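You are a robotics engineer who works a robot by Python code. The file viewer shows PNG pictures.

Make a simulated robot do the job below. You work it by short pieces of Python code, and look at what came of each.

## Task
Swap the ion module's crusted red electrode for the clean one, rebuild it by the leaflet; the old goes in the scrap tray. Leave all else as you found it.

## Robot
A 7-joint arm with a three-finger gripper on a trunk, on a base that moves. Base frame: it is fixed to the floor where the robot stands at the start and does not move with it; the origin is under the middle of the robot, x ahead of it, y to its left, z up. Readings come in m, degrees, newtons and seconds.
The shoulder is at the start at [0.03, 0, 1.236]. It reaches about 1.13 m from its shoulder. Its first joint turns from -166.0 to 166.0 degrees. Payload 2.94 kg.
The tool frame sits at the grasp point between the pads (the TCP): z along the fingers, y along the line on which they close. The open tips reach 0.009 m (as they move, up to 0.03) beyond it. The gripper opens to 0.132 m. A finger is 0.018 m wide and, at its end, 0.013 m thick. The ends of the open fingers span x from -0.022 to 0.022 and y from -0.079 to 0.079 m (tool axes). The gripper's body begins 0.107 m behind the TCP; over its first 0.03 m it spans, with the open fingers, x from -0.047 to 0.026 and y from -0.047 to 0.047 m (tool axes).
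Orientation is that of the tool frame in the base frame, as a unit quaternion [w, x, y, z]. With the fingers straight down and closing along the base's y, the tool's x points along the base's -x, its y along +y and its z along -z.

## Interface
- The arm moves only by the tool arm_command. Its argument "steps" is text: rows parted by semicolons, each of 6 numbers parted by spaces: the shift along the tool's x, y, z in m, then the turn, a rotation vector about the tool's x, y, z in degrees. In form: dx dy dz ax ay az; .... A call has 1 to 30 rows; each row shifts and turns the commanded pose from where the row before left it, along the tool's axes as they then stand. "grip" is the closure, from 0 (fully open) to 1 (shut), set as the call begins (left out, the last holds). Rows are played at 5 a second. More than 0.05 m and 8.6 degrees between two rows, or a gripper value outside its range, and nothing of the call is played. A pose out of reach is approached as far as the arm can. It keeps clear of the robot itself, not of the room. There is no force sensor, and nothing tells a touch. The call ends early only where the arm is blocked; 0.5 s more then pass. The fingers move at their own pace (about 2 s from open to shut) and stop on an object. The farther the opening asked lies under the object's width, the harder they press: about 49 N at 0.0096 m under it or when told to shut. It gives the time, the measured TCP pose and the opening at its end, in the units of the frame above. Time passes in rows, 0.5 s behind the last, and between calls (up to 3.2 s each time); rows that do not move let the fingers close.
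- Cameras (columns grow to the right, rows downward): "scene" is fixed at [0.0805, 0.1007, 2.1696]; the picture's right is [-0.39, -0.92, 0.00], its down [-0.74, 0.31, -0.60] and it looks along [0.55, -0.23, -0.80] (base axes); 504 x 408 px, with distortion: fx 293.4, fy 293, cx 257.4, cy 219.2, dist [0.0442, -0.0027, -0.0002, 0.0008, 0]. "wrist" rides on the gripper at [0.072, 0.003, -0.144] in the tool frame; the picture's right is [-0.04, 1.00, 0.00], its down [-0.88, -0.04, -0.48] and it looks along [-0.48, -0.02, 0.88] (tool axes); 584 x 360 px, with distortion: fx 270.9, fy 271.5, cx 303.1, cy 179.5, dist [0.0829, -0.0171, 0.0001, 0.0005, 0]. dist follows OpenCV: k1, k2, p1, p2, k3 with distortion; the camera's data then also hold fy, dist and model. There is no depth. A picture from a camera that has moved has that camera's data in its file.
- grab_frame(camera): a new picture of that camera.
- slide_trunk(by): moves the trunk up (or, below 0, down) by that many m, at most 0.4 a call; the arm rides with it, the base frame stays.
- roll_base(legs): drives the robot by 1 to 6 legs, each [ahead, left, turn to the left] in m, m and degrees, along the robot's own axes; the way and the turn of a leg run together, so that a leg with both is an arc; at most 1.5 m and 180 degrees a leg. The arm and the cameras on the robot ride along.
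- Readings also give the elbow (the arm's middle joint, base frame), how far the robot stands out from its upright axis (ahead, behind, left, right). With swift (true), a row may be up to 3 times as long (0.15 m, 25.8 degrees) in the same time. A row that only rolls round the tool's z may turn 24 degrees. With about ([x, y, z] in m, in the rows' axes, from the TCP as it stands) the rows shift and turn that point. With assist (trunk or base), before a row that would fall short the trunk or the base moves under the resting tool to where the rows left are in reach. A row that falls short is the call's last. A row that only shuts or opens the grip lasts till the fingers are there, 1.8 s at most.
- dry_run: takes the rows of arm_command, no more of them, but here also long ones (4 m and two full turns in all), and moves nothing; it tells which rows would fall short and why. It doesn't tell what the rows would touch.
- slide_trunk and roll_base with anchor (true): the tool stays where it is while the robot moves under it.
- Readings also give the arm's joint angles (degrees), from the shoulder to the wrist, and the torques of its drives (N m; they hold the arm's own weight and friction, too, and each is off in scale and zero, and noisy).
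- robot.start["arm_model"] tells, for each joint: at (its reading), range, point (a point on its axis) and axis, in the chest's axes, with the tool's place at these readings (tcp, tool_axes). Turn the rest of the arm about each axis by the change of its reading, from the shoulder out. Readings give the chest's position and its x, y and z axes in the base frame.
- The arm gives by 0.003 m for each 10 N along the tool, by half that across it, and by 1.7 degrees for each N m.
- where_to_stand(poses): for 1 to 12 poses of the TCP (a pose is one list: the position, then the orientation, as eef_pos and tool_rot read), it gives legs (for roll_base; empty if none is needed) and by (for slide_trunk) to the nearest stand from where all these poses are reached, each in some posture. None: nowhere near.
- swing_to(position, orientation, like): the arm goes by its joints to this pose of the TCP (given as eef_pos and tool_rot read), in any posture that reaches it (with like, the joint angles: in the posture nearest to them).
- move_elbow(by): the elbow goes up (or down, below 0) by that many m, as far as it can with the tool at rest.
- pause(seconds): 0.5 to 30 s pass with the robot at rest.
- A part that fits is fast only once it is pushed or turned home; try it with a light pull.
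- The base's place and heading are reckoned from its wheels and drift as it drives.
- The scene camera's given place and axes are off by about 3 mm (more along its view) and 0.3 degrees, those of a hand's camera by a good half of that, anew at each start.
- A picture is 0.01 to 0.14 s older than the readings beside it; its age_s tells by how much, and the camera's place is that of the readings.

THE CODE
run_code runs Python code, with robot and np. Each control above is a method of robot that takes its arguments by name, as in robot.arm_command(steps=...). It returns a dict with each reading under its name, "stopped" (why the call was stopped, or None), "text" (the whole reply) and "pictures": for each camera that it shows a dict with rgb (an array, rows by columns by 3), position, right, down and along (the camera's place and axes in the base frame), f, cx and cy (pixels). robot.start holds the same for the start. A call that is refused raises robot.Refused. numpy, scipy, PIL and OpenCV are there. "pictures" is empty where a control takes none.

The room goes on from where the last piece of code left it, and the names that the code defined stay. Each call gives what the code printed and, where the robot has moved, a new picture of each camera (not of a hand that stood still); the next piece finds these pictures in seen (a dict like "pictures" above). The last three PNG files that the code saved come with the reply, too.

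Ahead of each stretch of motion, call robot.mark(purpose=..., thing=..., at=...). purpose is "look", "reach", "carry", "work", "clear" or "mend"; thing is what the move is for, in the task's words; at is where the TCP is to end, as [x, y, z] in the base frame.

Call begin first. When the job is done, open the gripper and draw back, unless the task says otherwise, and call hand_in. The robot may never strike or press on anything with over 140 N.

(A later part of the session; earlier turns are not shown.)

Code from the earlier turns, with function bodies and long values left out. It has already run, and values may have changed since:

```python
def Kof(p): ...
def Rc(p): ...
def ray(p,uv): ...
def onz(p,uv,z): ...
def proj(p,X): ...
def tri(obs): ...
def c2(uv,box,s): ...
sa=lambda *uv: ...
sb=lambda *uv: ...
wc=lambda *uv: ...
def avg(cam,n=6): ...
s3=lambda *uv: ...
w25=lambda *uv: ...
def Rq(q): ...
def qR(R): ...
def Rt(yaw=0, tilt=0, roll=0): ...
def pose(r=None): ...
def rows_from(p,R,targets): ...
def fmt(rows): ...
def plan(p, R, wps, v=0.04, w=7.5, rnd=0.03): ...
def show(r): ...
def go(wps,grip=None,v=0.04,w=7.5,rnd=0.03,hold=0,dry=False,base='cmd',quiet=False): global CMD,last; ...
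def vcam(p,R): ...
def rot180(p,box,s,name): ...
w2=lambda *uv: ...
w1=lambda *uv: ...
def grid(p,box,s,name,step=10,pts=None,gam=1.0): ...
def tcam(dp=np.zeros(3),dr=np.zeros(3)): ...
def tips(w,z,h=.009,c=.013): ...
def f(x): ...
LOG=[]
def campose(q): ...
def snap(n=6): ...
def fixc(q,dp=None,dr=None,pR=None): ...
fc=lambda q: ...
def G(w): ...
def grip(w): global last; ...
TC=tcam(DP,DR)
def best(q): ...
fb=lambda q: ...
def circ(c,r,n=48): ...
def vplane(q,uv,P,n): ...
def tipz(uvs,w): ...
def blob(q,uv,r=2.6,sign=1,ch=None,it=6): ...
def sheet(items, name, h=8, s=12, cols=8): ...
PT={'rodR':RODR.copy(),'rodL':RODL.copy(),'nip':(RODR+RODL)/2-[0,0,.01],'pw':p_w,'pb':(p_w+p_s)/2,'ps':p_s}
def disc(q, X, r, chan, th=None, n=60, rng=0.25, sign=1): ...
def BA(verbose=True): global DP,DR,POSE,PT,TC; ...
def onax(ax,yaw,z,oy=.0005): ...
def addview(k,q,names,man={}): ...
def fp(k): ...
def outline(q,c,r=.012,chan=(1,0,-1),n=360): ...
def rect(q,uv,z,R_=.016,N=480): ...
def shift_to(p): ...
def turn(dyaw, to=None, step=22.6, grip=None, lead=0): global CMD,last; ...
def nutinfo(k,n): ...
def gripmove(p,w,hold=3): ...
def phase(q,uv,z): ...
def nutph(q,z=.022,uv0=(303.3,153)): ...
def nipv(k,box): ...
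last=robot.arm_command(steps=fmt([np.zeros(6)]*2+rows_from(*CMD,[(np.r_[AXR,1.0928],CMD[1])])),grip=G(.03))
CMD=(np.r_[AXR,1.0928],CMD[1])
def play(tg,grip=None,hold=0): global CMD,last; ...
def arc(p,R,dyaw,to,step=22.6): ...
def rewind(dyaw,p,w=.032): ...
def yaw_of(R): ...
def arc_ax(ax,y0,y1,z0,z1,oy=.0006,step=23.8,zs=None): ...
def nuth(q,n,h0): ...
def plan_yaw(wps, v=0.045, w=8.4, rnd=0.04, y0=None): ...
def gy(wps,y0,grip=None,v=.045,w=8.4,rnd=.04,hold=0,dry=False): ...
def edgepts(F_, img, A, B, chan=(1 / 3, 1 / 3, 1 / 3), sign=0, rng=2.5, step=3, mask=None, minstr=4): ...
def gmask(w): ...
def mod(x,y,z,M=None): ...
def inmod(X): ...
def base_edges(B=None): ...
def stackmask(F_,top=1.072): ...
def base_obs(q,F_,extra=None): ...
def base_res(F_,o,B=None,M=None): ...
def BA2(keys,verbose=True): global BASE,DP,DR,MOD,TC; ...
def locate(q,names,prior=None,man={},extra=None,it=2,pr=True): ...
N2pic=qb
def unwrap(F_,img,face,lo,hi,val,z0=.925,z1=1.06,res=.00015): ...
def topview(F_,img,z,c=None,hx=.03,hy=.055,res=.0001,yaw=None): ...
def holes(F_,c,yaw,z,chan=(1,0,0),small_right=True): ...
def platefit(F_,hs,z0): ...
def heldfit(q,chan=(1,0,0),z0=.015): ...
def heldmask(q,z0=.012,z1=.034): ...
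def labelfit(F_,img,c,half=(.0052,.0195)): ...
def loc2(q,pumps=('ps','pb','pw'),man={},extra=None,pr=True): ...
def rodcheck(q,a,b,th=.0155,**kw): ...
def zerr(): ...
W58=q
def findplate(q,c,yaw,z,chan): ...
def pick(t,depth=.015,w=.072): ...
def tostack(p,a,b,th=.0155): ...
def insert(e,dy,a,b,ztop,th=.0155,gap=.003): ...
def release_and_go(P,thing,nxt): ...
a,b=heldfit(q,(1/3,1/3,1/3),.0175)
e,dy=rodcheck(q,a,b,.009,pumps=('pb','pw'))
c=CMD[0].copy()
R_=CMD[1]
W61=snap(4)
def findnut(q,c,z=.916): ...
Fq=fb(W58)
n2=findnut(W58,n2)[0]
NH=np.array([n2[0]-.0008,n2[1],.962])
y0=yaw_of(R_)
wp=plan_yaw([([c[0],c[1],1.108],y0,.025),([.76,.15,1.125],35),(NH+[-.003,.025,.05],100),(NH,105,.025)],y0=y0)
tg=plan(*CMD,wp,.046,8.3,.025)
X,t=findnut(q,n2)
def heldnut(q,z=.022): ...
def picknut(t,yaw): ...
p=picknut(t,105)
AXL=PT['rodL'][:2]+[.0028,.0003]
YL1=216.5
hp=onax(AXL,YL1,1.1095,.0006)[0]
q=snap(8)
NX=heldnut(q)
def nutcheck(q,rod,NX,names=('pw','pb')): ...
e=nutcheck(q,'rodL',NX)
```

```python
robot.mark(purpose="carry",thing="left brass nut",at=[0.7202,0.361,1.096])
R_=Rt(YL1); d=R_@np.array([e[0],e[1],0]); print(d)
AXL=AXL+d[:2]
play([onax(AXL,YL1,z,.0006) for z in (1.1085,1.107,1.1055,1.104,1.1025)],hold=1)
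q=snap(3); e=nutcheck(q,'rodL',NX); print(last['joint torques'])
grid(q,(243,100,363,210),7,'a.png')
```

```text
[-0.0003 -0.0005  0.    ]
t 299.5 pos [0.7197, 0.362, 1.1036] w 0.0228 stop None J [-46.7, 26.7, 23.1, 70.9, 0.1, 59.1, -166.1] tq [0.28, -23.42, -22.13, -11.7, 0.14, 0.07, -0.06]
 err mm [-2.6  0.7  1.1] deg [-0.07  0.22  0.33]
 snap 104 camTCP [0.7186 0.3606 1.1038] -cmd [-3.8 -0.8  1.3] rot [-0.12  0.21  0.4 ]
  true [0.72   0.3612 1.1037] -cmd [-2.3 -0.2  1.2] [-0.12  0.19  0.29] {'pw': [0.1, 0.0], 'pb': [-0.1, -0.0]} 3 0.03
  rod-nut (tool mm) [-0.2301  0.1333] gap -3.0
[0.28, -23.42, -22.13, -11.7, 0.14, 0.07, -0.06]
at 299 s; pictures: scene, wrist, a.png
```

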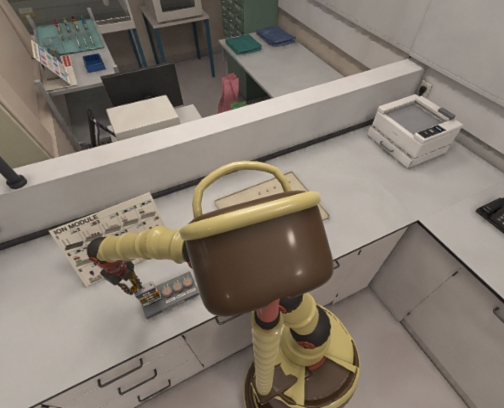

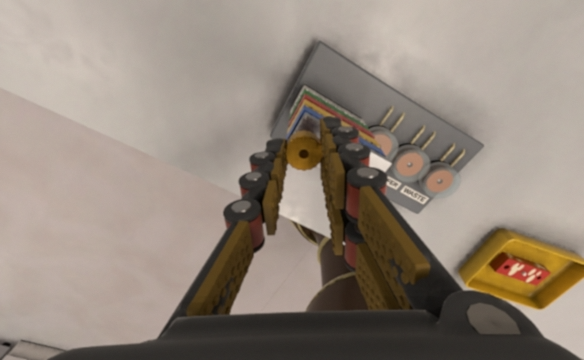

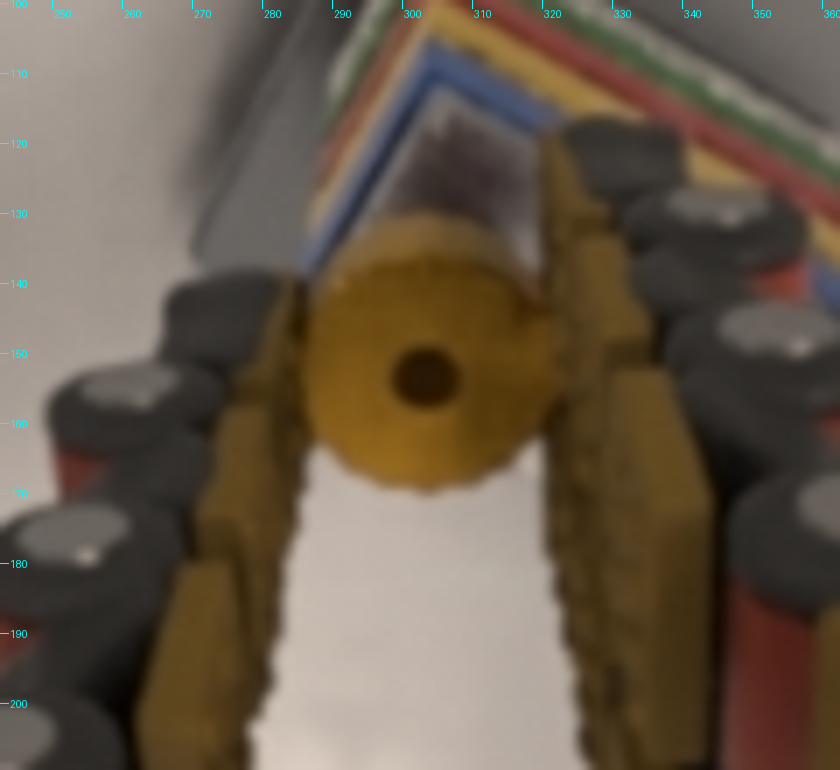

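```python
d=R_@np.array([e[0],e[1],0]); AXL=AXL+d[:2]*.7
play([onax(AXL,YL1,z,.0006) for z in (1.1005,1.0985,1.0965,1.095,1.0938,1.0928,1.092)],hold=1)
q=snap(3); e=nutcheck(q,'rodL',NX); print(last['joint torques']); nutph(q)
grid(q,(243,100,363,210),7,'a.png')
```

```text
t 301.1 pos [0.7187, 0.3622, 1.0938] w 0.0228 stop None J [-46.7, 26.9, 23.6, 71.2, 0.0, 57.9, -166.0] tq [-1.97, -22.96, -22.18, -12.56, 0.58, -0.57, 0.0]
 err mm [-3.6  1.   1.8] deg [0.   0.   0.33]
 snap 105 camTCP [0.7198 0.3592 1.0937] -cmd [-2.5 -2.   1.7] rot [-0.    0.1   0.45]
  true [0.7198 0.3606 1.0936] -cmd [-2.5 -0.6  1.6] [-0.05  0.05  0.29] {'pw': [0.0, 0.0], 'pb': [-0.1, -0.0]} 3 0.01
  rod-nut (tool mm) [ 0.1735 -0.216 ] gap -13.1
[-1.97, -22.96, -22.18, -12.56, 0.58, -0.57, 0.0]
  nut [303.3689 153.2755] r 11.68 tool [ 0.6548  0.1474 22.    ] rodtop-nut px [-0.2192 -0.4182] phase (np.float64(19.9), np.float64(5.9))
at 301 s; pictures: scene, wrist, a.png
```

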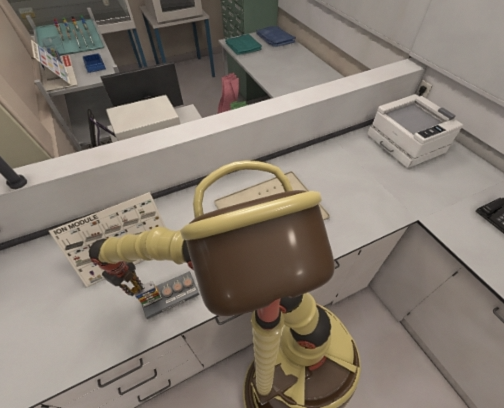

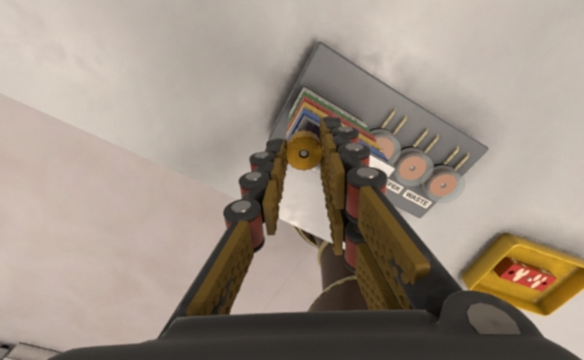

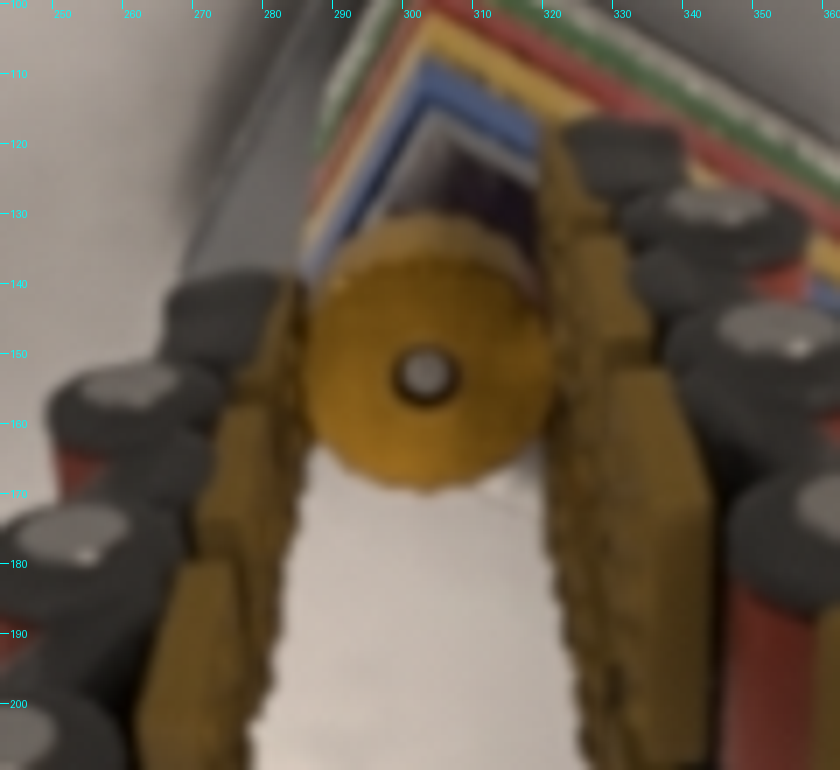

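```python
robot.mark(purpose="work",thing="left brass nut",at=[0.7202,0.361,1.0927])
AXL=AXL+np.array([.0003,.0002])
YL0=-116
play(arc_ax(AXL,YL1,YL0,1.0915,1.0910),hold=0)
q=snap(3); print(last['joint torques']); nutph(q)
grid(q,(243,100,363,210),7,'a.png')
```

```text
t 304.4 pos [0.7195, 0.3598, 1.0938] w 0.0228 stop None J [-46.8, 26.8, 23.8, 71.3, -0.3, 57.8, 167.2] tq [-1.72, -23.07, -21.4, -11.84, 0.67, 0.06, -0.07]
 err mm [-2.9 -1.3  2.8] deg [-0.13 -0.22  0.01]
 snap 106 camTCP [0.7189 0.359  1.094 ] -cmd [-3.5 -2.1  3. ] rot [-0.3  -0.06  0.03]
[-1.72, -23.07, -21.4, -11.84, 0.67, 0.06, -0.07]
  nut [303.366 153.273] r 11.74 tool [ 0.6567  0.1456 22.    ] rodtop-nut px [ 0.1924 -0.0124] phase (np.float64(0.5), np.float64(7.0))
at 304 s; pictures: scene, wrist, a.png
```

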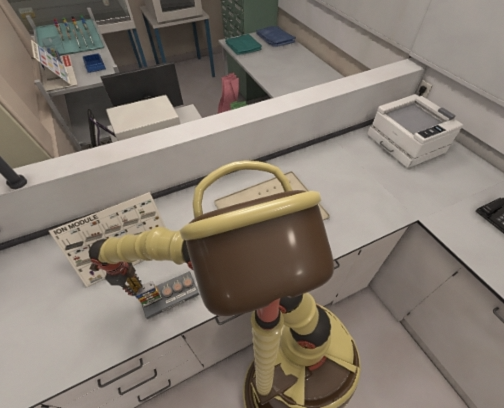

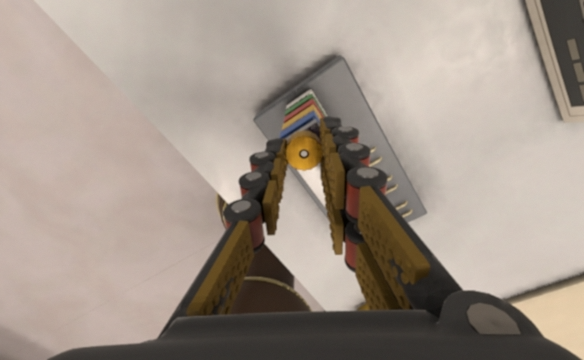

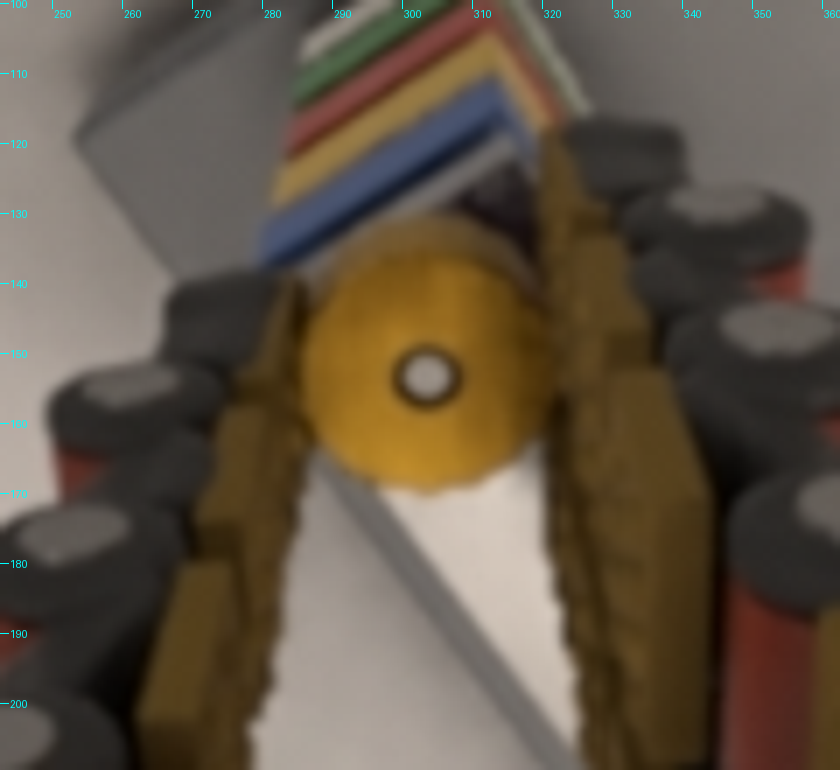

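```python
locate(q,[])
print(nuth(q,'rodL',0))
print(last['text'])
```

```text
  true [0.7198 0.3601 1.0927] -cmd [-2.6 -1.   1.7] [-0.18 -0.09  0.02] {} 21 0.07
(np.float64(0.000921317852760728), array([303.3332, 153.3233]), np.float64(0.01172762875700832))
t: 304.4
eef_pos: [0.7195, 0.3598, 1.0938]
tool_rot: [0.002, 0.848, 0.53, 0.001]
width: 0.0228
joint angles: [-46.8, 26.8, 23.8, 71.3, -0.3, 57.8, 167.2]
joint torques: [-1.72, -23.07, -21.4, -11.84, 0.67, 0.06, -0.07]
elbow: [0.4759, 0.0636, 1.5448]
joints allow a turn about the tool's z of: [0.0, -330.0]
trunk travel left (down, up): [-0.3, 0.24]
robot x, y, heading: [0.2593, -0.1698, 4.1]
stands out: [0.56, 0.27, 0.582, 0.27]
chest position: [0.2645, -0.1635, 1.2379]
chest axes: [[0.9973, 0.0737, -0.0042], [-0.0738, 0.9973, -0.0044], [0.0039, 0.0047, 1.0]]
at 304 s; pictures: none, as the robot has not moved
```

```python
def stroke(AX,Y0,Y1,zs=1.0926,ze=1.0917,Yend=None,w=.032):
    z=CMD[0][2]
    play([onax(AX,Y0,max(z,1.0917),.0006)]*3+arc_ax(AX,Y0,Y1,max(z,1.0917)+.0003,zs),grip=G(w))
    grip(0)
    Yend=Y0 if Yend is None else Yend
    play(arc_ax(AX,Y1,Yend,zs,zs-(Y1-Yend)/360*.001))
stroke(AXL,YL0,YL1)
q=snap(3); nutph(q,.023); locate(q,[]);
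grid(q,(243,100,363,210),7,'a.png')
```

```text
t 308.7 pos [0.7201, 0.3619, 1.0937] w 0.0316 stop None J [-46.8, 27.0, 23.6, 71.0, -0.1, 58.0, -166.2] tq [0.1, -23.36, -21.61, -11.45, -0.14, 0.2, 0.06]
 err mm [-2.5  0.5  1.1] deg [-0.11 -0.04  0.7 ]
t 309.8 pos [0.7204, 0.3616, 1.0936] w 0.0232 stop None J [-46.6, 26.7, 23.8, 71.4, 0.1, 57.5, -166.0] tq [1.09, -23.62, -21.04, -11.24, -0.19, 0.09, -0.07]
t 313.1 pos [0.7201, 0.3607, 1.0925] w 0.0232 stop None J [-46.8, 26.8, 23.9, 71.2, -0.1, 57.7, 167.1] tq [-0.37, -22.29, -19.34, -10.29, 0.14, 0.71, -0.06]
 err mm [-2.3 -0.4  0.8] deg [-0.04 -0.16 -0.09]
 snap 107 camTCP [0.719  0.3614 1.0923] -cmd [-3.4  0.2  0.6] rot [ 0.01 -0.12  0.05]
  nut [304.3291 154.3657] r 11.81 tool [-0.5708  0.7262 23.    ] rodtop-nut px [0.3613 0.4883] phase (np.float64(13.5), np.float64(6.2))
  true [0.7197 0.361  1.0922] -cmd [-2.7 -0.1  0.5] [-0.01 -0.09 -0.01] {} 21 0.06
at 313 s; pictures: scene, wrist, a.png
```

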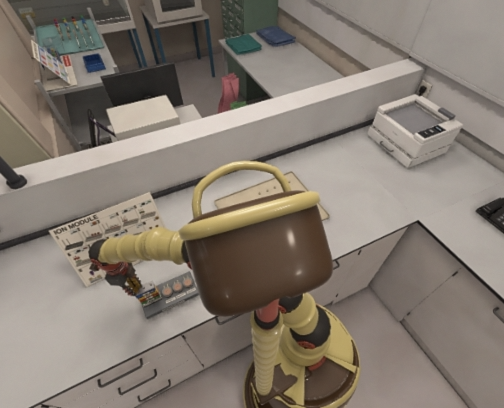

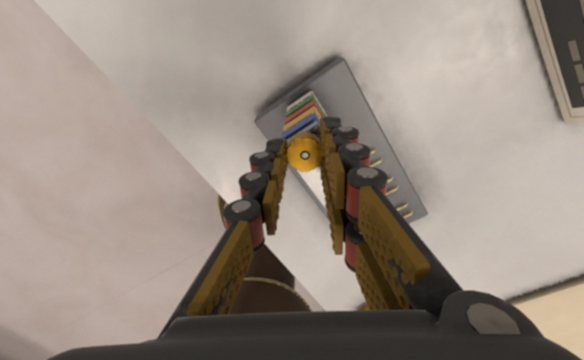

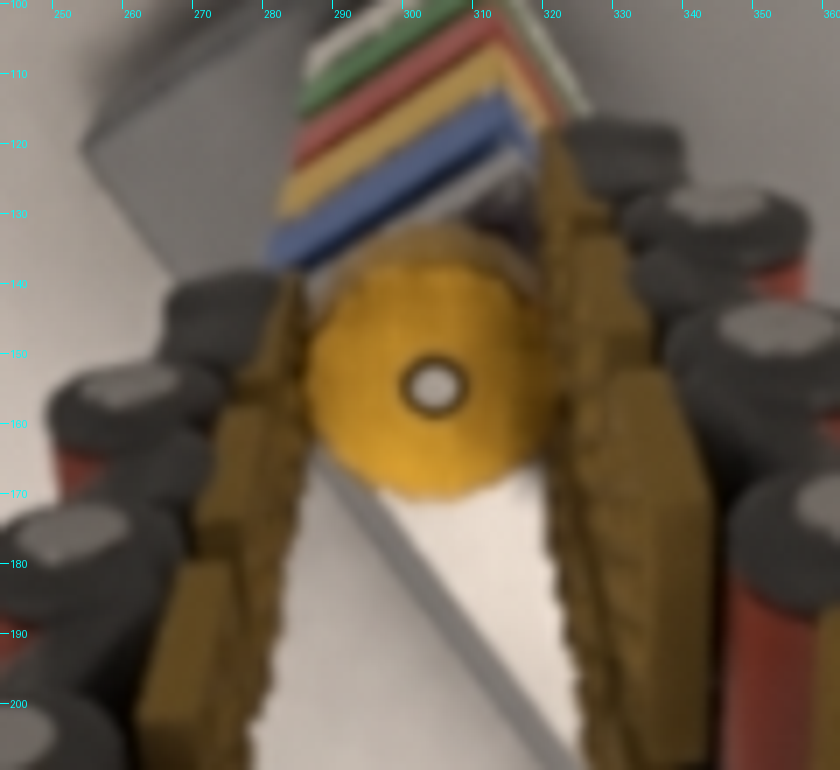

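```python
def stroke(AX,Y0,Y1,zs=1.0930,Yend=None,w=.032):
    play([onax(AX,Y0,zs-.0004,.0006)]*3+arc_ax(AX,Y0,Y1,zs-.0004,zs),grip=G(w))
    grip(0)
    Yend=Y0 if Yend is None else Yend
    play(arc_ax(AX,Y1,Yend,zs,zs-(Y1-Yend)/360*.001))
stroke(AXL,YL0,YL1)
q=snap(3); nutph(q,.024); locate(q,[]);
grid(q,(243,100,363,210),7,'a.png')
```

```text
t 317.4 pos [0.7185, 0.3619, 1.0934] w 0.0321 stop None J [-46.8, 27.2, 23.6, 70.8, 0.0, 58.2, -166.3] tq [-0.24, -22.65, -21.11, -11.69, 0.0, 0.17, 0.01]
 err mm [-4.1  0.5  0.4] deg [-0.07  0.22  0.7 ]
t 319.0 pos [0.7189, 0.3613, 1.0924] w 0.0235 stop None J [-46.7, 26.8, 23.8, 71.2, 0.1, 57.7, -165.8] tq [-3.96, -23.03, -21.77, -12.01, 1.27, -0.03, -0.08]
t 322.3 pos [0.7189, 0.3625, 1.0926] w 0.0235 stop None J [-46.9, 26.9, 23.8, 71.1, -0.2, 57.8, 166.8] tq [-4.25, -23.38, -21.78, -11.66, 1.31, -0.08, -0.05]
 err mm [-3.5  1.4  0.5] deg [-0.19 -0.12  0.42]
 snap 108 camTCP [0.7194 0.3609 1.0913] -cmd [-3.  -0.3 -0.8] rot [-0.04 -0.22  0.43]
  nut [304.156  153.8009] r 11.84 tool [-0.5896  0.6134 24.    ] rodtop-nut px [0.2769 1.0426] phase (np.float64(5.1), np.float64(7.1))
  true [0.7194 0.3614 1.092 ] -cmd [-2.9  0.2 -0.1] [-0.1  -0.11  0.35] {} 21 0.06
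at 322 s; pictures: scene, wrist, a.png
```

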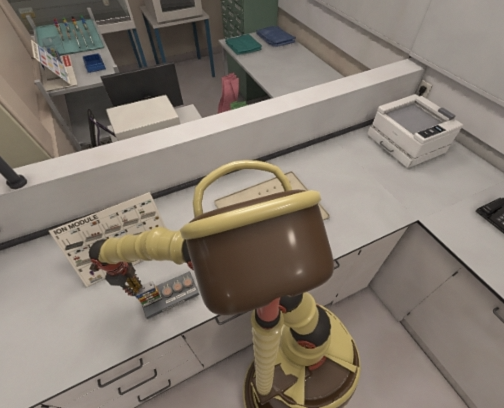

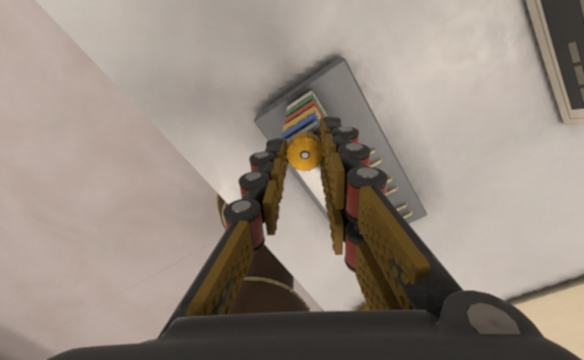

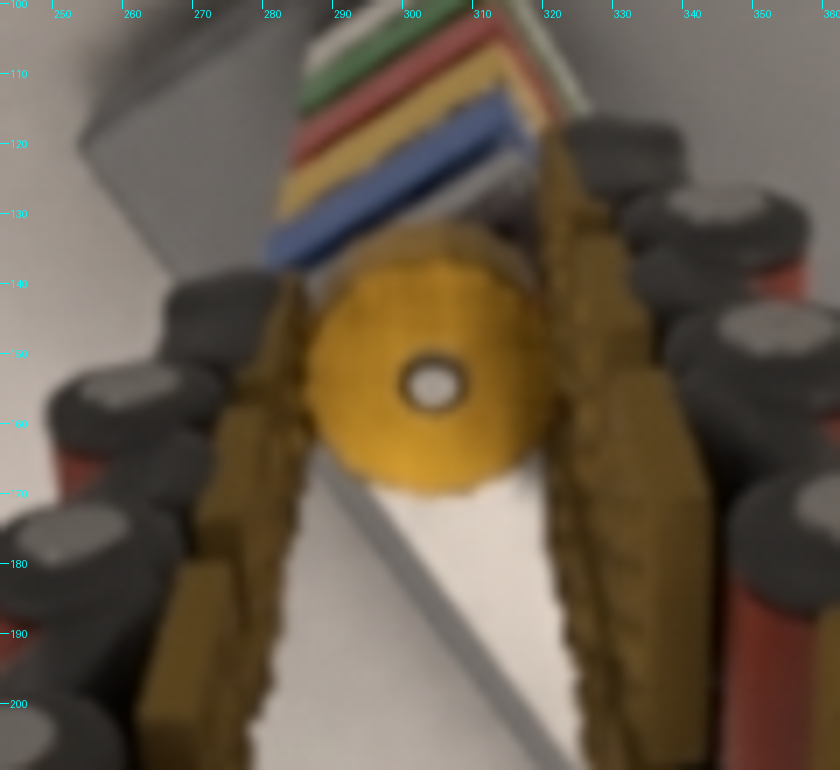

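```python
AXL=AXL+np.array([.0001,.0004])
stroke(AXL,YL0,YL1,zs=1.0934,Yend=-68)
q=snap(3); nutph(q,.025); locate(q,[]);
grid(q,(243,100,363,210),7,'a.png')
```

```text
t 327.0 pos [0.7187, 0.3628, 1.0938] w 0.0315 stop None J [-46.9, 27.0, 23.7, 71.0, -0.2, 57.9, -165.4] tq [0.3, -23.05, -20.43, -10.53, -0.24, 0.28, 0.0]
 err mm [-4.   1.   0.4] deg [-0.07 -0.14  0.12]
t 328.4 pos [0.7192, 0.3612, 1.0927] w 0.0227 stop None J [-46.9, 27.0, 23.8, 71.0, -0.3, 57.9, -165.3] tq [-3.74, -23.25, -20.88, -11.05, 1.62, 0.13, -0.07]
t 331.2 pos [0.7195, 0.3608, 1.0924] w 0.0227 stop None J [-46.9, 26.7, 23.9, 71.4, -0.5, 57.5, 119.1] tq [-5.21, -22.2, -19.39, -10.08, 1.81, 0.68, 0.0]
 err mm [-3.  -0.3 -0.2] deg [-0.1  -0.35  0.27]
 snap 109 camTCP [0.7199 0.3595 1.091 ] -cmd [-2.6 -1.6 -1.6] rot [-0.14 -0.37  0.26]
  nut [303.543 153.128] r 11.98 tool [-0.5136  0.2102 25.    ] rodtop-nut px [-0.1287  1.2214] phase (np.float64(10.1), np.float64(7.1))
  true [0.7205 0.3604 1.0922] -cmd [-2.  -0.7 -0.4] [-0.11 -0.29  0.25] {} 37 0.11
at 331 s; pictures: scene, wrist, a.png
```

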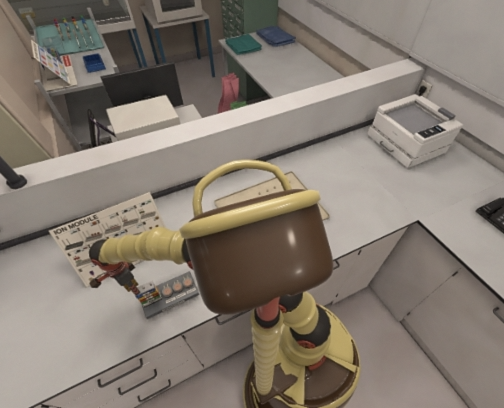

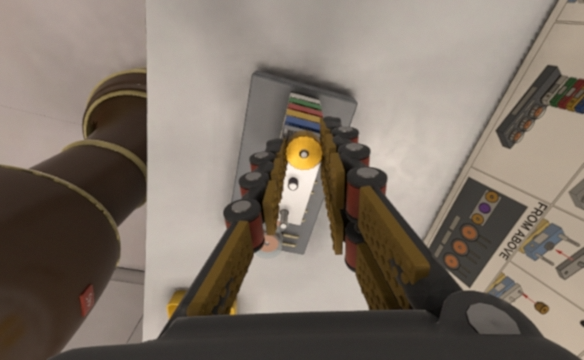

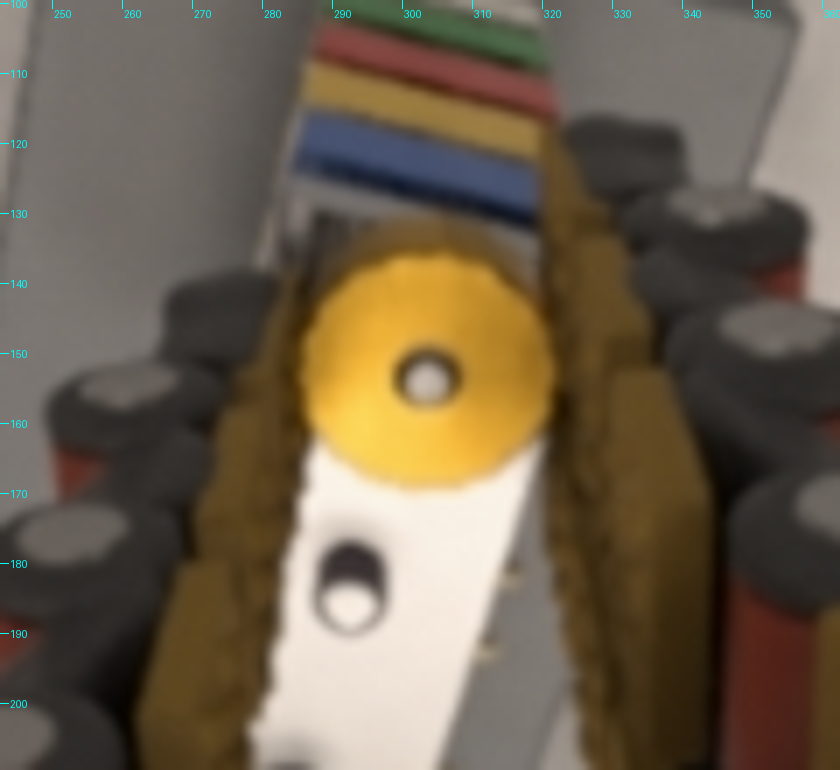

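```python
AXL=AXL+np.array([.0006,-.0007])
play(arc_ax(AXL,-68,YL0,1.0926,1.0924))
stroke(AXL,YL0,74,zs=1.0928,Yend=74-71)
q=snap(3); nutph(q,.025); locate(q,[]);
grid(q,(243,100,363,210),7,'a.png')
```

```text
t 332.2 pos [0.719, 0.3608, 1.0922] w 0.0227 stop None J [-46.8, 26.6, 24.0, 71.5, -0.3, 57.2, 166.8] tq [-2.69, -22.0, -19.78, -10.54, 1.12, 0.56, -0.01]
 err mm [-4.1 -0.  -0.2] deg [ 0.15 -0.45  0.42]
t 335.8 pos [0.7193, 0.3612, 1.0929] w 0.032 stop None J [-46.6, 26.7, 23.9, 71.4, 0.1, 57.3, -23.7] tq [0.14, -22.9, -21.48, -11.34, -0.01, 0.26, 0.01]
 err mm [-4.9  0.8  0.1] deg [ 0.3  -0.21  0.47]
t 337.2 pos [0.7192, 0.3613, 1.0929] w 0.0232 stop None J [-46.6, 26.8, 23.8, 71.2, 0.0, 57.6, -23.7] tq [-1.05, -22.9, -21.71, -11.85, 0.78, 0.07, -0.06]
t 338.3 pos [0.7192, 0.3609, 1.0924] w 0.0232 stop None J [-46.8, 27.0, 23.8, 71.1, -0.3, 57.8, 48.2] tq [-1.12, -22.4, -20.37, -11.2, 0.63, -0.28, -0.03]
 err mm [-4.5  0.9 -0.2] deg [-0.11 -0.23 -0.02]
 snap 110 camTCP [0.7199 0.3588 1.0924] -cmd [-3.8 -1.2 -0.2] rot [-0.05 -0.45 -0.11]
  nut [303.7186 153.3079] r 11.87 tool [-0.6479  0.3213 25.    ] rodtop-nut px [0.0823 1.6992] phase (np.float64(19.2), np.float64(7.3))
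  true [0.7197 0.3618 1.0944] -cmd [-4.   1.8  1.8] [-0.08 -0.24 -0.11] {} 37 0.27
at 338 s; pictures: scene, wrist, a.png
```

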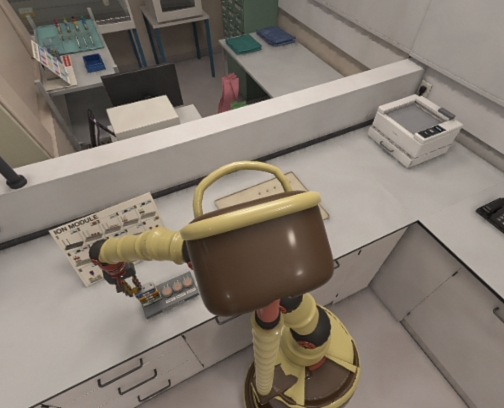

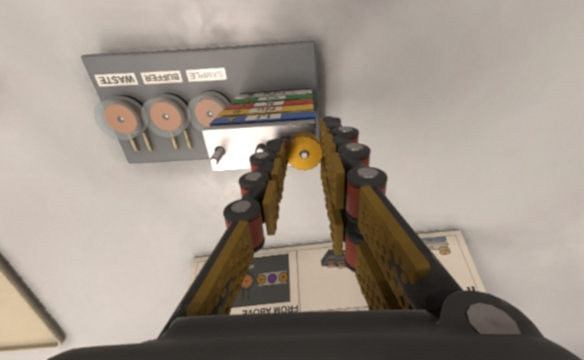

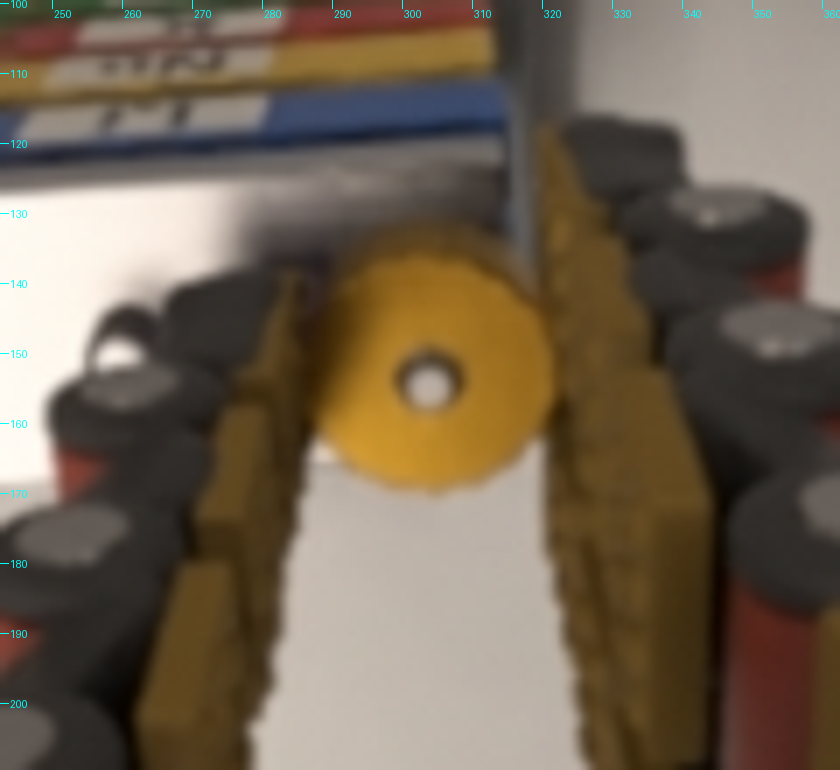

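```python
def knurl(q,z=.025):
    o=dict(TC);o['rgb']=q['rgb'];o.pop('pose',None)
    uv,r_,X=disc(o,onz(TC,(303.5,153.3),z),.012,[1,0,-1],rng=.2);return phase(q,uv,z)[0]
def tighten(AX,y,ph0,step=12,n=8,tq=.2):
    for i in range(n):
        y-=step;play([onax(AX,y,CMD[0][2]-step/360*.001,.0006)])
        q=snap(2);ph=knurl(q);sl=(ph-ph0+10)%20-10
        print('   yaw',y,'tq7',last['joint torques'][6],'slip',round(sl,1))
        if abs(last['joint torques'][6])>tq or abs(sl)>2.5:break
    return y,q
ph0=knurl(q);print(ph0)
yL,q=tighten(AXL,3,ph0)
nutph(q,.025); locate(q,[]);
grid(q,(243,100,363,210),7,'a.png')
```

```text
19.2
t 338.8 pos [0.7191, 0.361, 1.0924] w 0.0232 stop None J [-46.8, 27.0, 23.7, 71.0, -0.3, 57.9, 60.0] tq [-1.96, -21.94, -20.57, -11.31, 0.75, -0.26, -0.05]
 err mm [-4.4  1.  -0.2] deg [-0.12 -0.11  0.17]
 snap 111 camTCP [0.7202 0.3598 1.092 ] -cmd [-3.4 -0.2 -0.6] rot [-0.16 -0.3   0.28]
   yaw -9 tq7 -0.05 slip 0.1
t 339.3 pos [0.719, 0.3611, 1.0923] w 0.0232 stop None J [-46.8, 26.8, 23.8, 71.3, -0.4, 57.6, 71.8] tq [-1.36, -22.81, -20.49, -11.03, 0.83, 0.28, -0.07]
 err mm [-4.4  1.1 -0.2] deg [-0.18 -0.32  0.49]
 snap 112 camTCP [0.7187 0.3609 1.0914] -cmd [-4.7  0.9 -1.1] rot [-0.18 -0.37  0.47]
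   yaw -21 tq7 -0.07 slip -0.3
t 340.0 pos [0.719, 0.3612, 1.0923] w 0.0232 stop None J [-46.8, 26.9, 23.8, 71.2, -0.3, 57.8, 84.0] tq [-1.07, -23.08, -20.73, -10.89, 0.93, 0.32, -0.08]
 err mm [-4.3  1.1 -0.2] deg [-0.14 -0.08  0.01]
 snap 113 camTCP [0.7205 0.3602 1.0929] -cmd [-2.8  0.2  0.4] rot [-0.15 -0.24  0.25]
   yaw -33 tq7 -0.08 slip 0.1
t 340.5 pos [0.7189, 0.3613, 1.0923] w 0.0232 stop None J [-46.8, 26.9, 23.8, 71.1, -0.3, 57.8, 95.8] tq [-2.25, -22.97, -21.69, -11.79, 0.81, -0.13, -0.1]
 err mm [-4.3  1.1 -0.2] deg [-0.19 -0.17  0.44]
 snap 114 camTCP [0.7199 0.3607 1.0921] -cmd [-3.3  0.5 -0.4] rot [-0.1  -0.22  0.52]
   yaw -45 tq7 -0.1 slip 0.2
t 341.0 pos [0.7189, 0.3614, 1.0922] w 0.0232 stop None J [-46.8, 26.9, 23.8, 71.2, -0.3, 57.7, 107.6] tq [-0.96, -22.63, -19.79, -10.57, 0.77, 0.01, -0.06]
 err mm [-4.2  1.1 -0.2] deg [-0.01 -0.26  0.64]
 snap 115 camTCP [0.7194 0.3602 1.093 ] -cmd [-3.7 -0.   0.5] rot [-0.11 -0.37  0.64]
   yaw -57 tq7 -0.06 slip 0.0
t 341.6 pos [0.7186, 0.3617, 1.0921] w 0.0232 stop None J [-46.9, 26.9, 23.8, 71.2, -0.3, 57.7, 119.9] tq [-0.96, -22.87, -20.19, -10.96, 0.81, 0.26, -0.01]
 err mm [-4.5  1.3 -0.3] deg [-0.13 -0.19  0.35]
 snap 116 camTCP [0.7188 0.3599 1.0914] -cmd [-4.2 -0.5 -1. ] rot [-0.21 -0.32  0.27]
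   yaw -69 tq7 -0.01 slip 0.3
t 342.1 pos [0.7186, 0.3618, 1.092] w 0.0232 stop None J [-46.9, 26.7, 23.9, 71.3, -0.3, 57.5, 131.8] tq [-2.88, -22.33, -19.74, -10.06, 1.33, 0.64, -0.05]
 err mm [-4.4  1.3 -0.4] deg [ 0.03 -0.32  0.49]
 snap 117 camTCP [0.7197 0.3604 1.0922] -cmd [-3.3 -0.1 -0.2] rot [-0.05 -0.34  0.45]
   yaw -81 tq7 -0.05 slip -0.4
t 342.7 pos [0.7187, 0.3619, 1.092] w 0.0232 stop None J [-46.9, 26.8, 23.9, 71.2, -0.4, 57.6, 144.1] tq [-3.73, -23.14, -20.37, -10.26, 1.18, 0.5, -0.02]
 err mm [-4.3  1.3 -0.3] deg [-0.17 -0.32  0.25]
 snap 118 camTCP [0.7205 0.361  1.0928] -cmd [-2.5  0.4  0.5] rot [-0.13 -0.35  0.33]
   yaw -93 tq7 -0.02 slip -0.4
  nut [303.9607 153.733 ] r 11.87 tool [-0.9603  0.4691 25.    ] rodtop-nut px [0.1462 1.8423] phase (np.float64(18.8), np.float64(7.4))
  true [0.7201 0.3607 1.0925] -cmd [-3.   0.   0.2] [-0.15 -0.25  0.25] {} 31 0.5
at 343 s; pictures: scene, wrist, a.png
```

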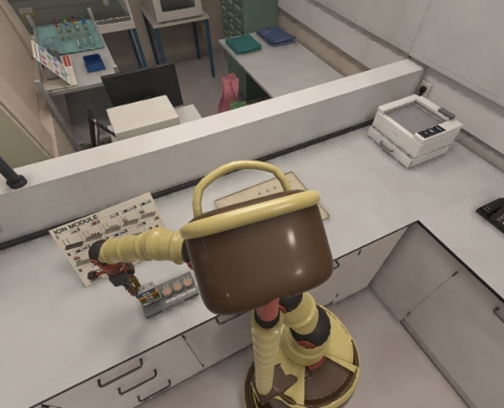

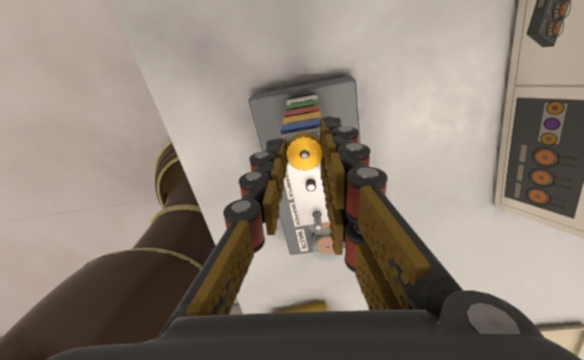

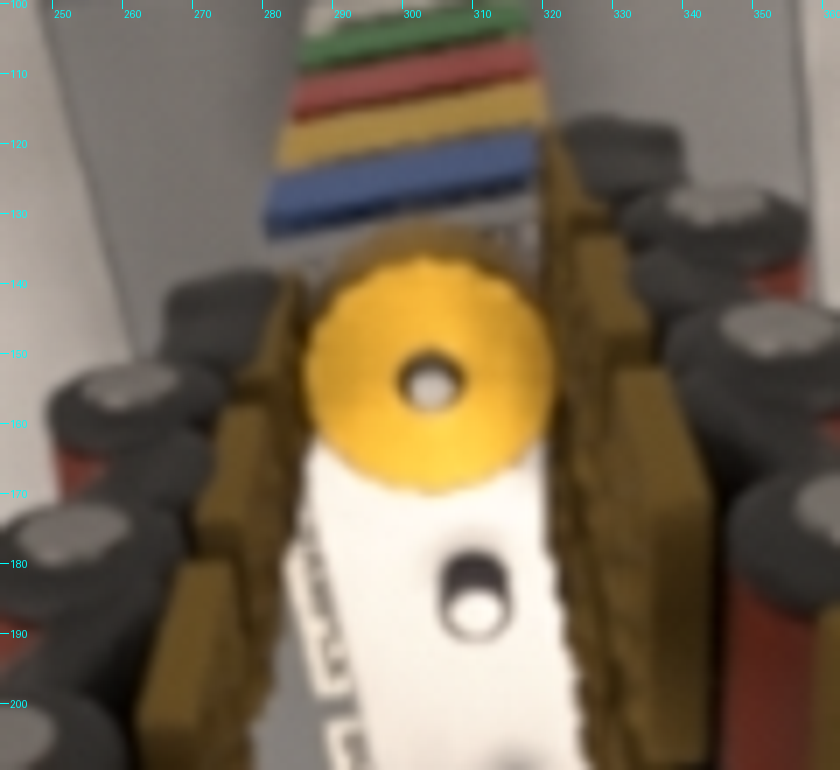

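```python
for i,l in enumerate(LOG):
    if l.get('cmd') is None: continue
    p=l['cmd'][0]
    if p[2]<1.1 and np.hypot(p[0]-.7227,p[1]-.331)<.04 and l['w']<.025:
        print(i,p.round(4),round(yaw_of(l['cmd'][1]),1),l['w'],l['tq'][6],end='')
        try: nutph(l,.024)
        except Exception as ex: print(ex)
for i in (109,116,118):
    locate(LOG[i],[])
```

```text
9 [0.7254 0.3023 1.0903] -118.0 0.0234 -0.07  nut [304.1468 153.3168] r 12.03 tool [-0.2438  0.6224 24.    ] rodtop-nut px [0.162  2.0383] phase (np.float64(7.5), np.float64(8.1))
10 [0.7254 0.3023 1.0906] -58.0 0.0227 0.01  nut [303.4639 152.7068] r 12.08 tool [ 0.211   0.1898 24.    ] rodtop-nut px [-0.1754  1.463 ] phase (np.float64(15.1), np.float64(6.1))
11 [0.7254 0.3023 1.0928] -148.0 0.0227 -0.06  nut [303.184  149.3292] r 11.9 tool [ 2.6052  0.113  24.    ] rodtop-nut px [0.2194 1.2273] phase (np.float64(15.0), np.float64(5.3))
14 [0.7252 0.302  1.0913] -148.0 0.0231 -0.08  nut [303.4637 150.3702] r 11.95 tool [ 1.8649  0.2639 24.    ] rodtop-nut px [0.2665 1.2626] phase (np.float64(17.8), np.float64(7.8))
15 [0.7252 0.302  1.0938] -148.0 0.0231 -0.05  nut [303.514  150.3731] r 11.94 tool [ 1.8614  0.2969 24.    ] rodtop-nut px [0.1059 1.33  ] phase (np.float64(17.7), np.float64(7.3))
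16 [0.7236 0.3007 1.0946] -148.0 0.0231 0.01  nut [303.4916 150.3797] r 11.95 tool [ 1.8574  0.2819 24.    ] rodtop-nut px [0.0768 0.9847] phase (np.float64(17.8), np.float64(7.2))
18 [0.7253 0.3018 1.0897] -118.0 0.0236 -0.04  nut [304.3325 153.8426] r 12.28 tool [-0.6247  0.729  24.    ] rodtop-nut px [0.1609 1.1839] phase (np.float64(7.9), np.float64(9.0))
19 [0.7253 0.3018 1.0898] -73.0 0.0233 -0.11  nut [304.377  154.5721] r 12.23 tool [-1.1478  0.736  24.    ] rodtop-nut px [0.0731 0.4872] phase (np.float64(8.2), np.float64(6.1))
20 [0.7253 0.3018 1.0899] -28.0 0.0233 0.01  nut [303.6194 151.4538] r 12.12 tool [ 1.0951  0.3323 24.    ] rodtop-nut px [0.143  0.4517] phase (np.float64(2.0), np.float64(7.2))
22 [0.7255 0.3021 1.0958] -148.0 0.0234 -0.04  nut [303.76   152.6237] r 11.97 tool [ 0.2611  0.3882 24.    ] rodtop-nut px [0.1557 0.7312] phase (np.float64(1.5), np.float64(6.6))
23 [0.7252 0.3017 1.0983] -148.0 0.0234 -0.1  nut [303.733  152.5796] r 11.98 tool [ 0.2933  0.3718 24.    ] rodtop-nut px [0.2215 0.8164] phase (np.float64(0.5), np.float64(6.9))
25 [0.7253 0.302  1.0962] -148.0 0.023 -0.05  nut [304.5635 153.5152] r 11.83 tool [-0.3978  0.8921 24.    ] rodtop-nut px [ 0.0065 -0.1504] phase (np.float64(11.1), np.float64(9.4))
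26 [0.7249 0.3027 1.0967] -146.5 0.0231 -0.06  nut [303.9417 154.7193] r 12.01 tool [-1.2403  0.4425 24.    ] rodtop-nut px [-1.9847 -5.3148] phase (np.float64(19.4), np.float64(9.3))
32 [0.7201 0.3621 1.0918] -116.0 0.023 -0.08  nut [303.8249 152.467 ] r 11.73 tool [ 0.3705  0.4361 24.    ] rodtop-nut px [0.2135 1.7695] phase (np.float64(9.7), np.float64(7.2))
33 [0.7202 0.3623 1.0927] -143.0 0.0227 -0.01  nut [303.4171 151.3545] r 11.61 tool [ 1.1714  0.202  24.    ] rodtop-nut px [-0.0115  1.3259] phase (np.float64(14.2), np.float64(3.4))
35 [0.7202 0.3623 1.0927] -143.0 0.0233 -0.1  nut [304.3643 152.8686] r 11.67 tool [ 0.0689  0.7801 24.    ] rodtop-nut px [0.4491 0.698 ] phase (np.float64(0.4), np.float64(4.4))
37 [0.7202 0.3623 1.0927] -143.0 0.0231 0.01  nut [303.8903 154.7008] r 11.72 tool [-1.2255  0.409  24.    ] rodtop-nut px [0.1567 0.0463] phase (np.float64(9.0), np.float64(5.1))
39 [0.7202 0.3623 1.0927] -143.0 0.0234 -0.06  nut [304.0424 153.6545] r 11.72 tool [-0.4816  0.5427 24.    ] rodtop-nut px [ 0.1993 -0.3687] phase (np.float64(15.2), np.float64(7.6))
40 [0.721  0.3614 1.0955] 47.0 0.0231 0.04  nut [304.5122 154.5185] r 12.09 tool [-1.1135  0.8274 24.    ] rodtop-nut px [-1.4801 -1.9653] phase (np.float64(2.1), np.float64(8.2))
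62 [0.7227 0.3309 1.025 ] -85.6 0.0165 0.03code31:7: RuntimeWarning: invalid value encountered in scalar divide
  out.append((d*rs).sum()/d.sum())
  nut [303.2387 151.8353] r 12.48 tool [ 0.8364  0.069  24.    ] rodtop-nut px [-1.3361  2.509 ] phase (np.float64(nan), np.float64(nan))
63 [0.7227 0.3309 1.037 ] -85.6 0.0165 -0.01  nut [307.0135 152.9095] r 14.96 tool [-0.0398  2.5307 24.    ] rodtop-nut px [-2.2658 -0.9841] phase (np.float64(nan), np.float64(nan))
105 [0.7223 0.3612 1.092 ] -143.5 0.0228 0.0  nut [303.3721 153.2816] r 11.82 tool [-0.1956  0.1107 24.    ] rodtop-nut px [-0.2223 -0.4244] phase (np.float64(0.0), np.float64(6.2))
106 [0.7224 0.3611 1.091 ] -116.0 0.0228 -0.07  nut [303.3644 153.2734] r 11.89 tool [-0.1895  0.1059 24.    ] rodtop-nut px [ 0.194  -0.0128] phase (np.float64(0.4), np.float64(7.1))
107 [0.7224 0.3611 1.0917] -116.0 0.0232 -0.06  nut [304.3275 154.3647] r 11.88 tool [-0.9978  0.7096 24.    ] rodtop-nut px [0.3628 0.4893] phase (np.float64(13.5), np.float64(6.2))
108 [0.7224 0.3611 1.0921] -116.0 0.0235 -0.05  nut [304.156  153.8009] r 11.84 tool [-0.5896  0.6134 24.    ] rodtop-nut px [0.2769 1.0426] phase (np.float64(5.1), np.float64(7.1))
109 [0.7225 0.3611 1.0926] -68.0 0.0227 0.0  nut [303.5432 153.1282] r 11.91 tool [-0.0913  0.2289 24.    ] rodtop-nut px [-0.1289  1.2213] phase (np.float64(10.1), np.float64(7.1))
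110 [0.7237 0.36   1.0926] 3.0 0.0232 -0.03  nut [303.7165 153.3094] r 11.8 tool [-0.2257  0.3378 24.    ] rodtop-nut px [0.0845 1.6977] phase (np.float64(19.1), np.float64(7.2))
111 [0.7235 0.36   1.0926] -9.0 0.0232 -0.05  nut [303.8999 153.4991] r 11.79 tool [-0.3664  0.4532 24.    ] rodtop-nut px [0.0246 1.5049] phase (np.float64(19.3), np.float64(7.6))
112 [0.7234 0.36   1.0925] -21.0 0.0232 -0.07  nut [303.8939 153.6296] r 11.83 tool [-0.4594  0.4451 24.    ] rodtop-nut px [0.0616 1.559 ] phase (np.float64(18.9), np.float64(7.5))
113 [0.7233 0.3601 1.0925] -33.0 0.0232 -0.08  nut [303.9179 153.6909] r 11.83 tool [-0.5039  0.4592 24.    ] rodtop-nut px [0.0486 1.6472] phase (np.float64(19.3), np.float64(6.7))
114 [0.7232 0.3602 1.0925] -45.0 0.0232 -0.1  nut [303.8297 153.7292] r 11.76 tool [-0.5286  0.3995 24.    ] rodtop-nut px [0.1887 1.5561] phase (np.float64(19.4), np.float64(7.2))
115 [0.7231 0.3603 1.0924] -57.0 0.0232 -0.06  nut [303.962  153.6433] r 11.77 tool [-0.4712  0.4898 24.    ] rodtop-nut px [0.1107 1.5817] phase (np.float64(19.2), np.float64(6.8))
116 [0.7231 0.3604 1.0924] -69.0 0.0232 -0.01  nut [303.9302 153.7874] r 11.86 tool [-0.5731  0.4642 24.    ] rodtop-nut px [0.0549 1.7582] phase (np.float64(19.5), np.float64(8.1))
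117 [0.723  0.3605 1.0924] -81.0 0.0232 -0.05  nut [303.9561 153.6854] r 11.84 tool [-0.5011  0.4846 24.    ] rodtop-nut px [0.0647 1.6982] phase (np.float64(18.8), np.float64(6.7))
118 [0.723  0.3606 1.0923] -93.0 0.0232 -0.02  nut [303.9606 153.7331] r 11.8 tool [-0.5353  0.4861 24.    ] rodtop-nut px [0.1462 1.8422] phase (np.float64(18.8), np.float64(7.3))
  true [0.7205 0.3604 1.0922] -cmd [-2.  -0.7 -0.4] [-0.11 -0.29  0.25] {} 37 0.11
  true [0.7199 0.3607 1.0927] -cmd [-3.2  0.4  0.3] [-0.15 -0.19  0.35] {} 35 0.11
  true [0.7201 0.3607 1.0925] -cmd [-3.   0.   0.2] [-0.15 -0.25  0.25] {} 31 0.5
at 343 s; pictures: none, as the robot has not moved
```

```python
AXL=AXL+np.array([.0003,-.0003])
yL,q=tighten(AXL,-93,ph0,step=11.7,n=2)
nutph(q,.025)
```

```text
t 343.2 pos [0.7188, 0.362, 1.092] w 0.0232 stop None J [-46.9, 26.8, 23.8, 71.2, -0.4, 57.7, 155.5] tq [-1.69, -23.08, -20.5, -10.59, 0.29, 0.58, -0.01]
 err mm [-4.5  1.6 -0.3] deg [-0.13 -0.39  0.57]
 snap 119 camTCP [0.7204 0.36   1.0929] -cmd [-2.9 -0.5  0.6] rot [-0.07 -0.24  0.5 ]
   yaw -104.7 tq7 -0.01 slip -0.5
t 343.8 pos [0.7189, 0.3619, 1.092] w 0.0232 stop None J [-46.8, 26.6, 24.0, 71.4, -0.3, 57.3, 167.2] tq [-0.99, -23.08, -20.66, -10.82, 0.68, 0.8, -0.09]
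 err mm [-4.5  1.3 -0.3] deg [ 0.08 -0.35  0.41]
 snap 120 camTCP [0.7208 0.3601 1.0923] -cmd [-2.6 -0.4  0.1] rot [ 0.16 -0.47  0.49]
   yaw -116.4 tq7 -0.09 slip 0.2
  nut [303.8443 153.553 ] r 11.8 tool [-0.8274  0.3972 25.    ] rodtop-nut px [0.1634 1.7888] phase (np.float64(19.4), np.float64(8.3))
at 344 s; pictures: scene, wrist
```

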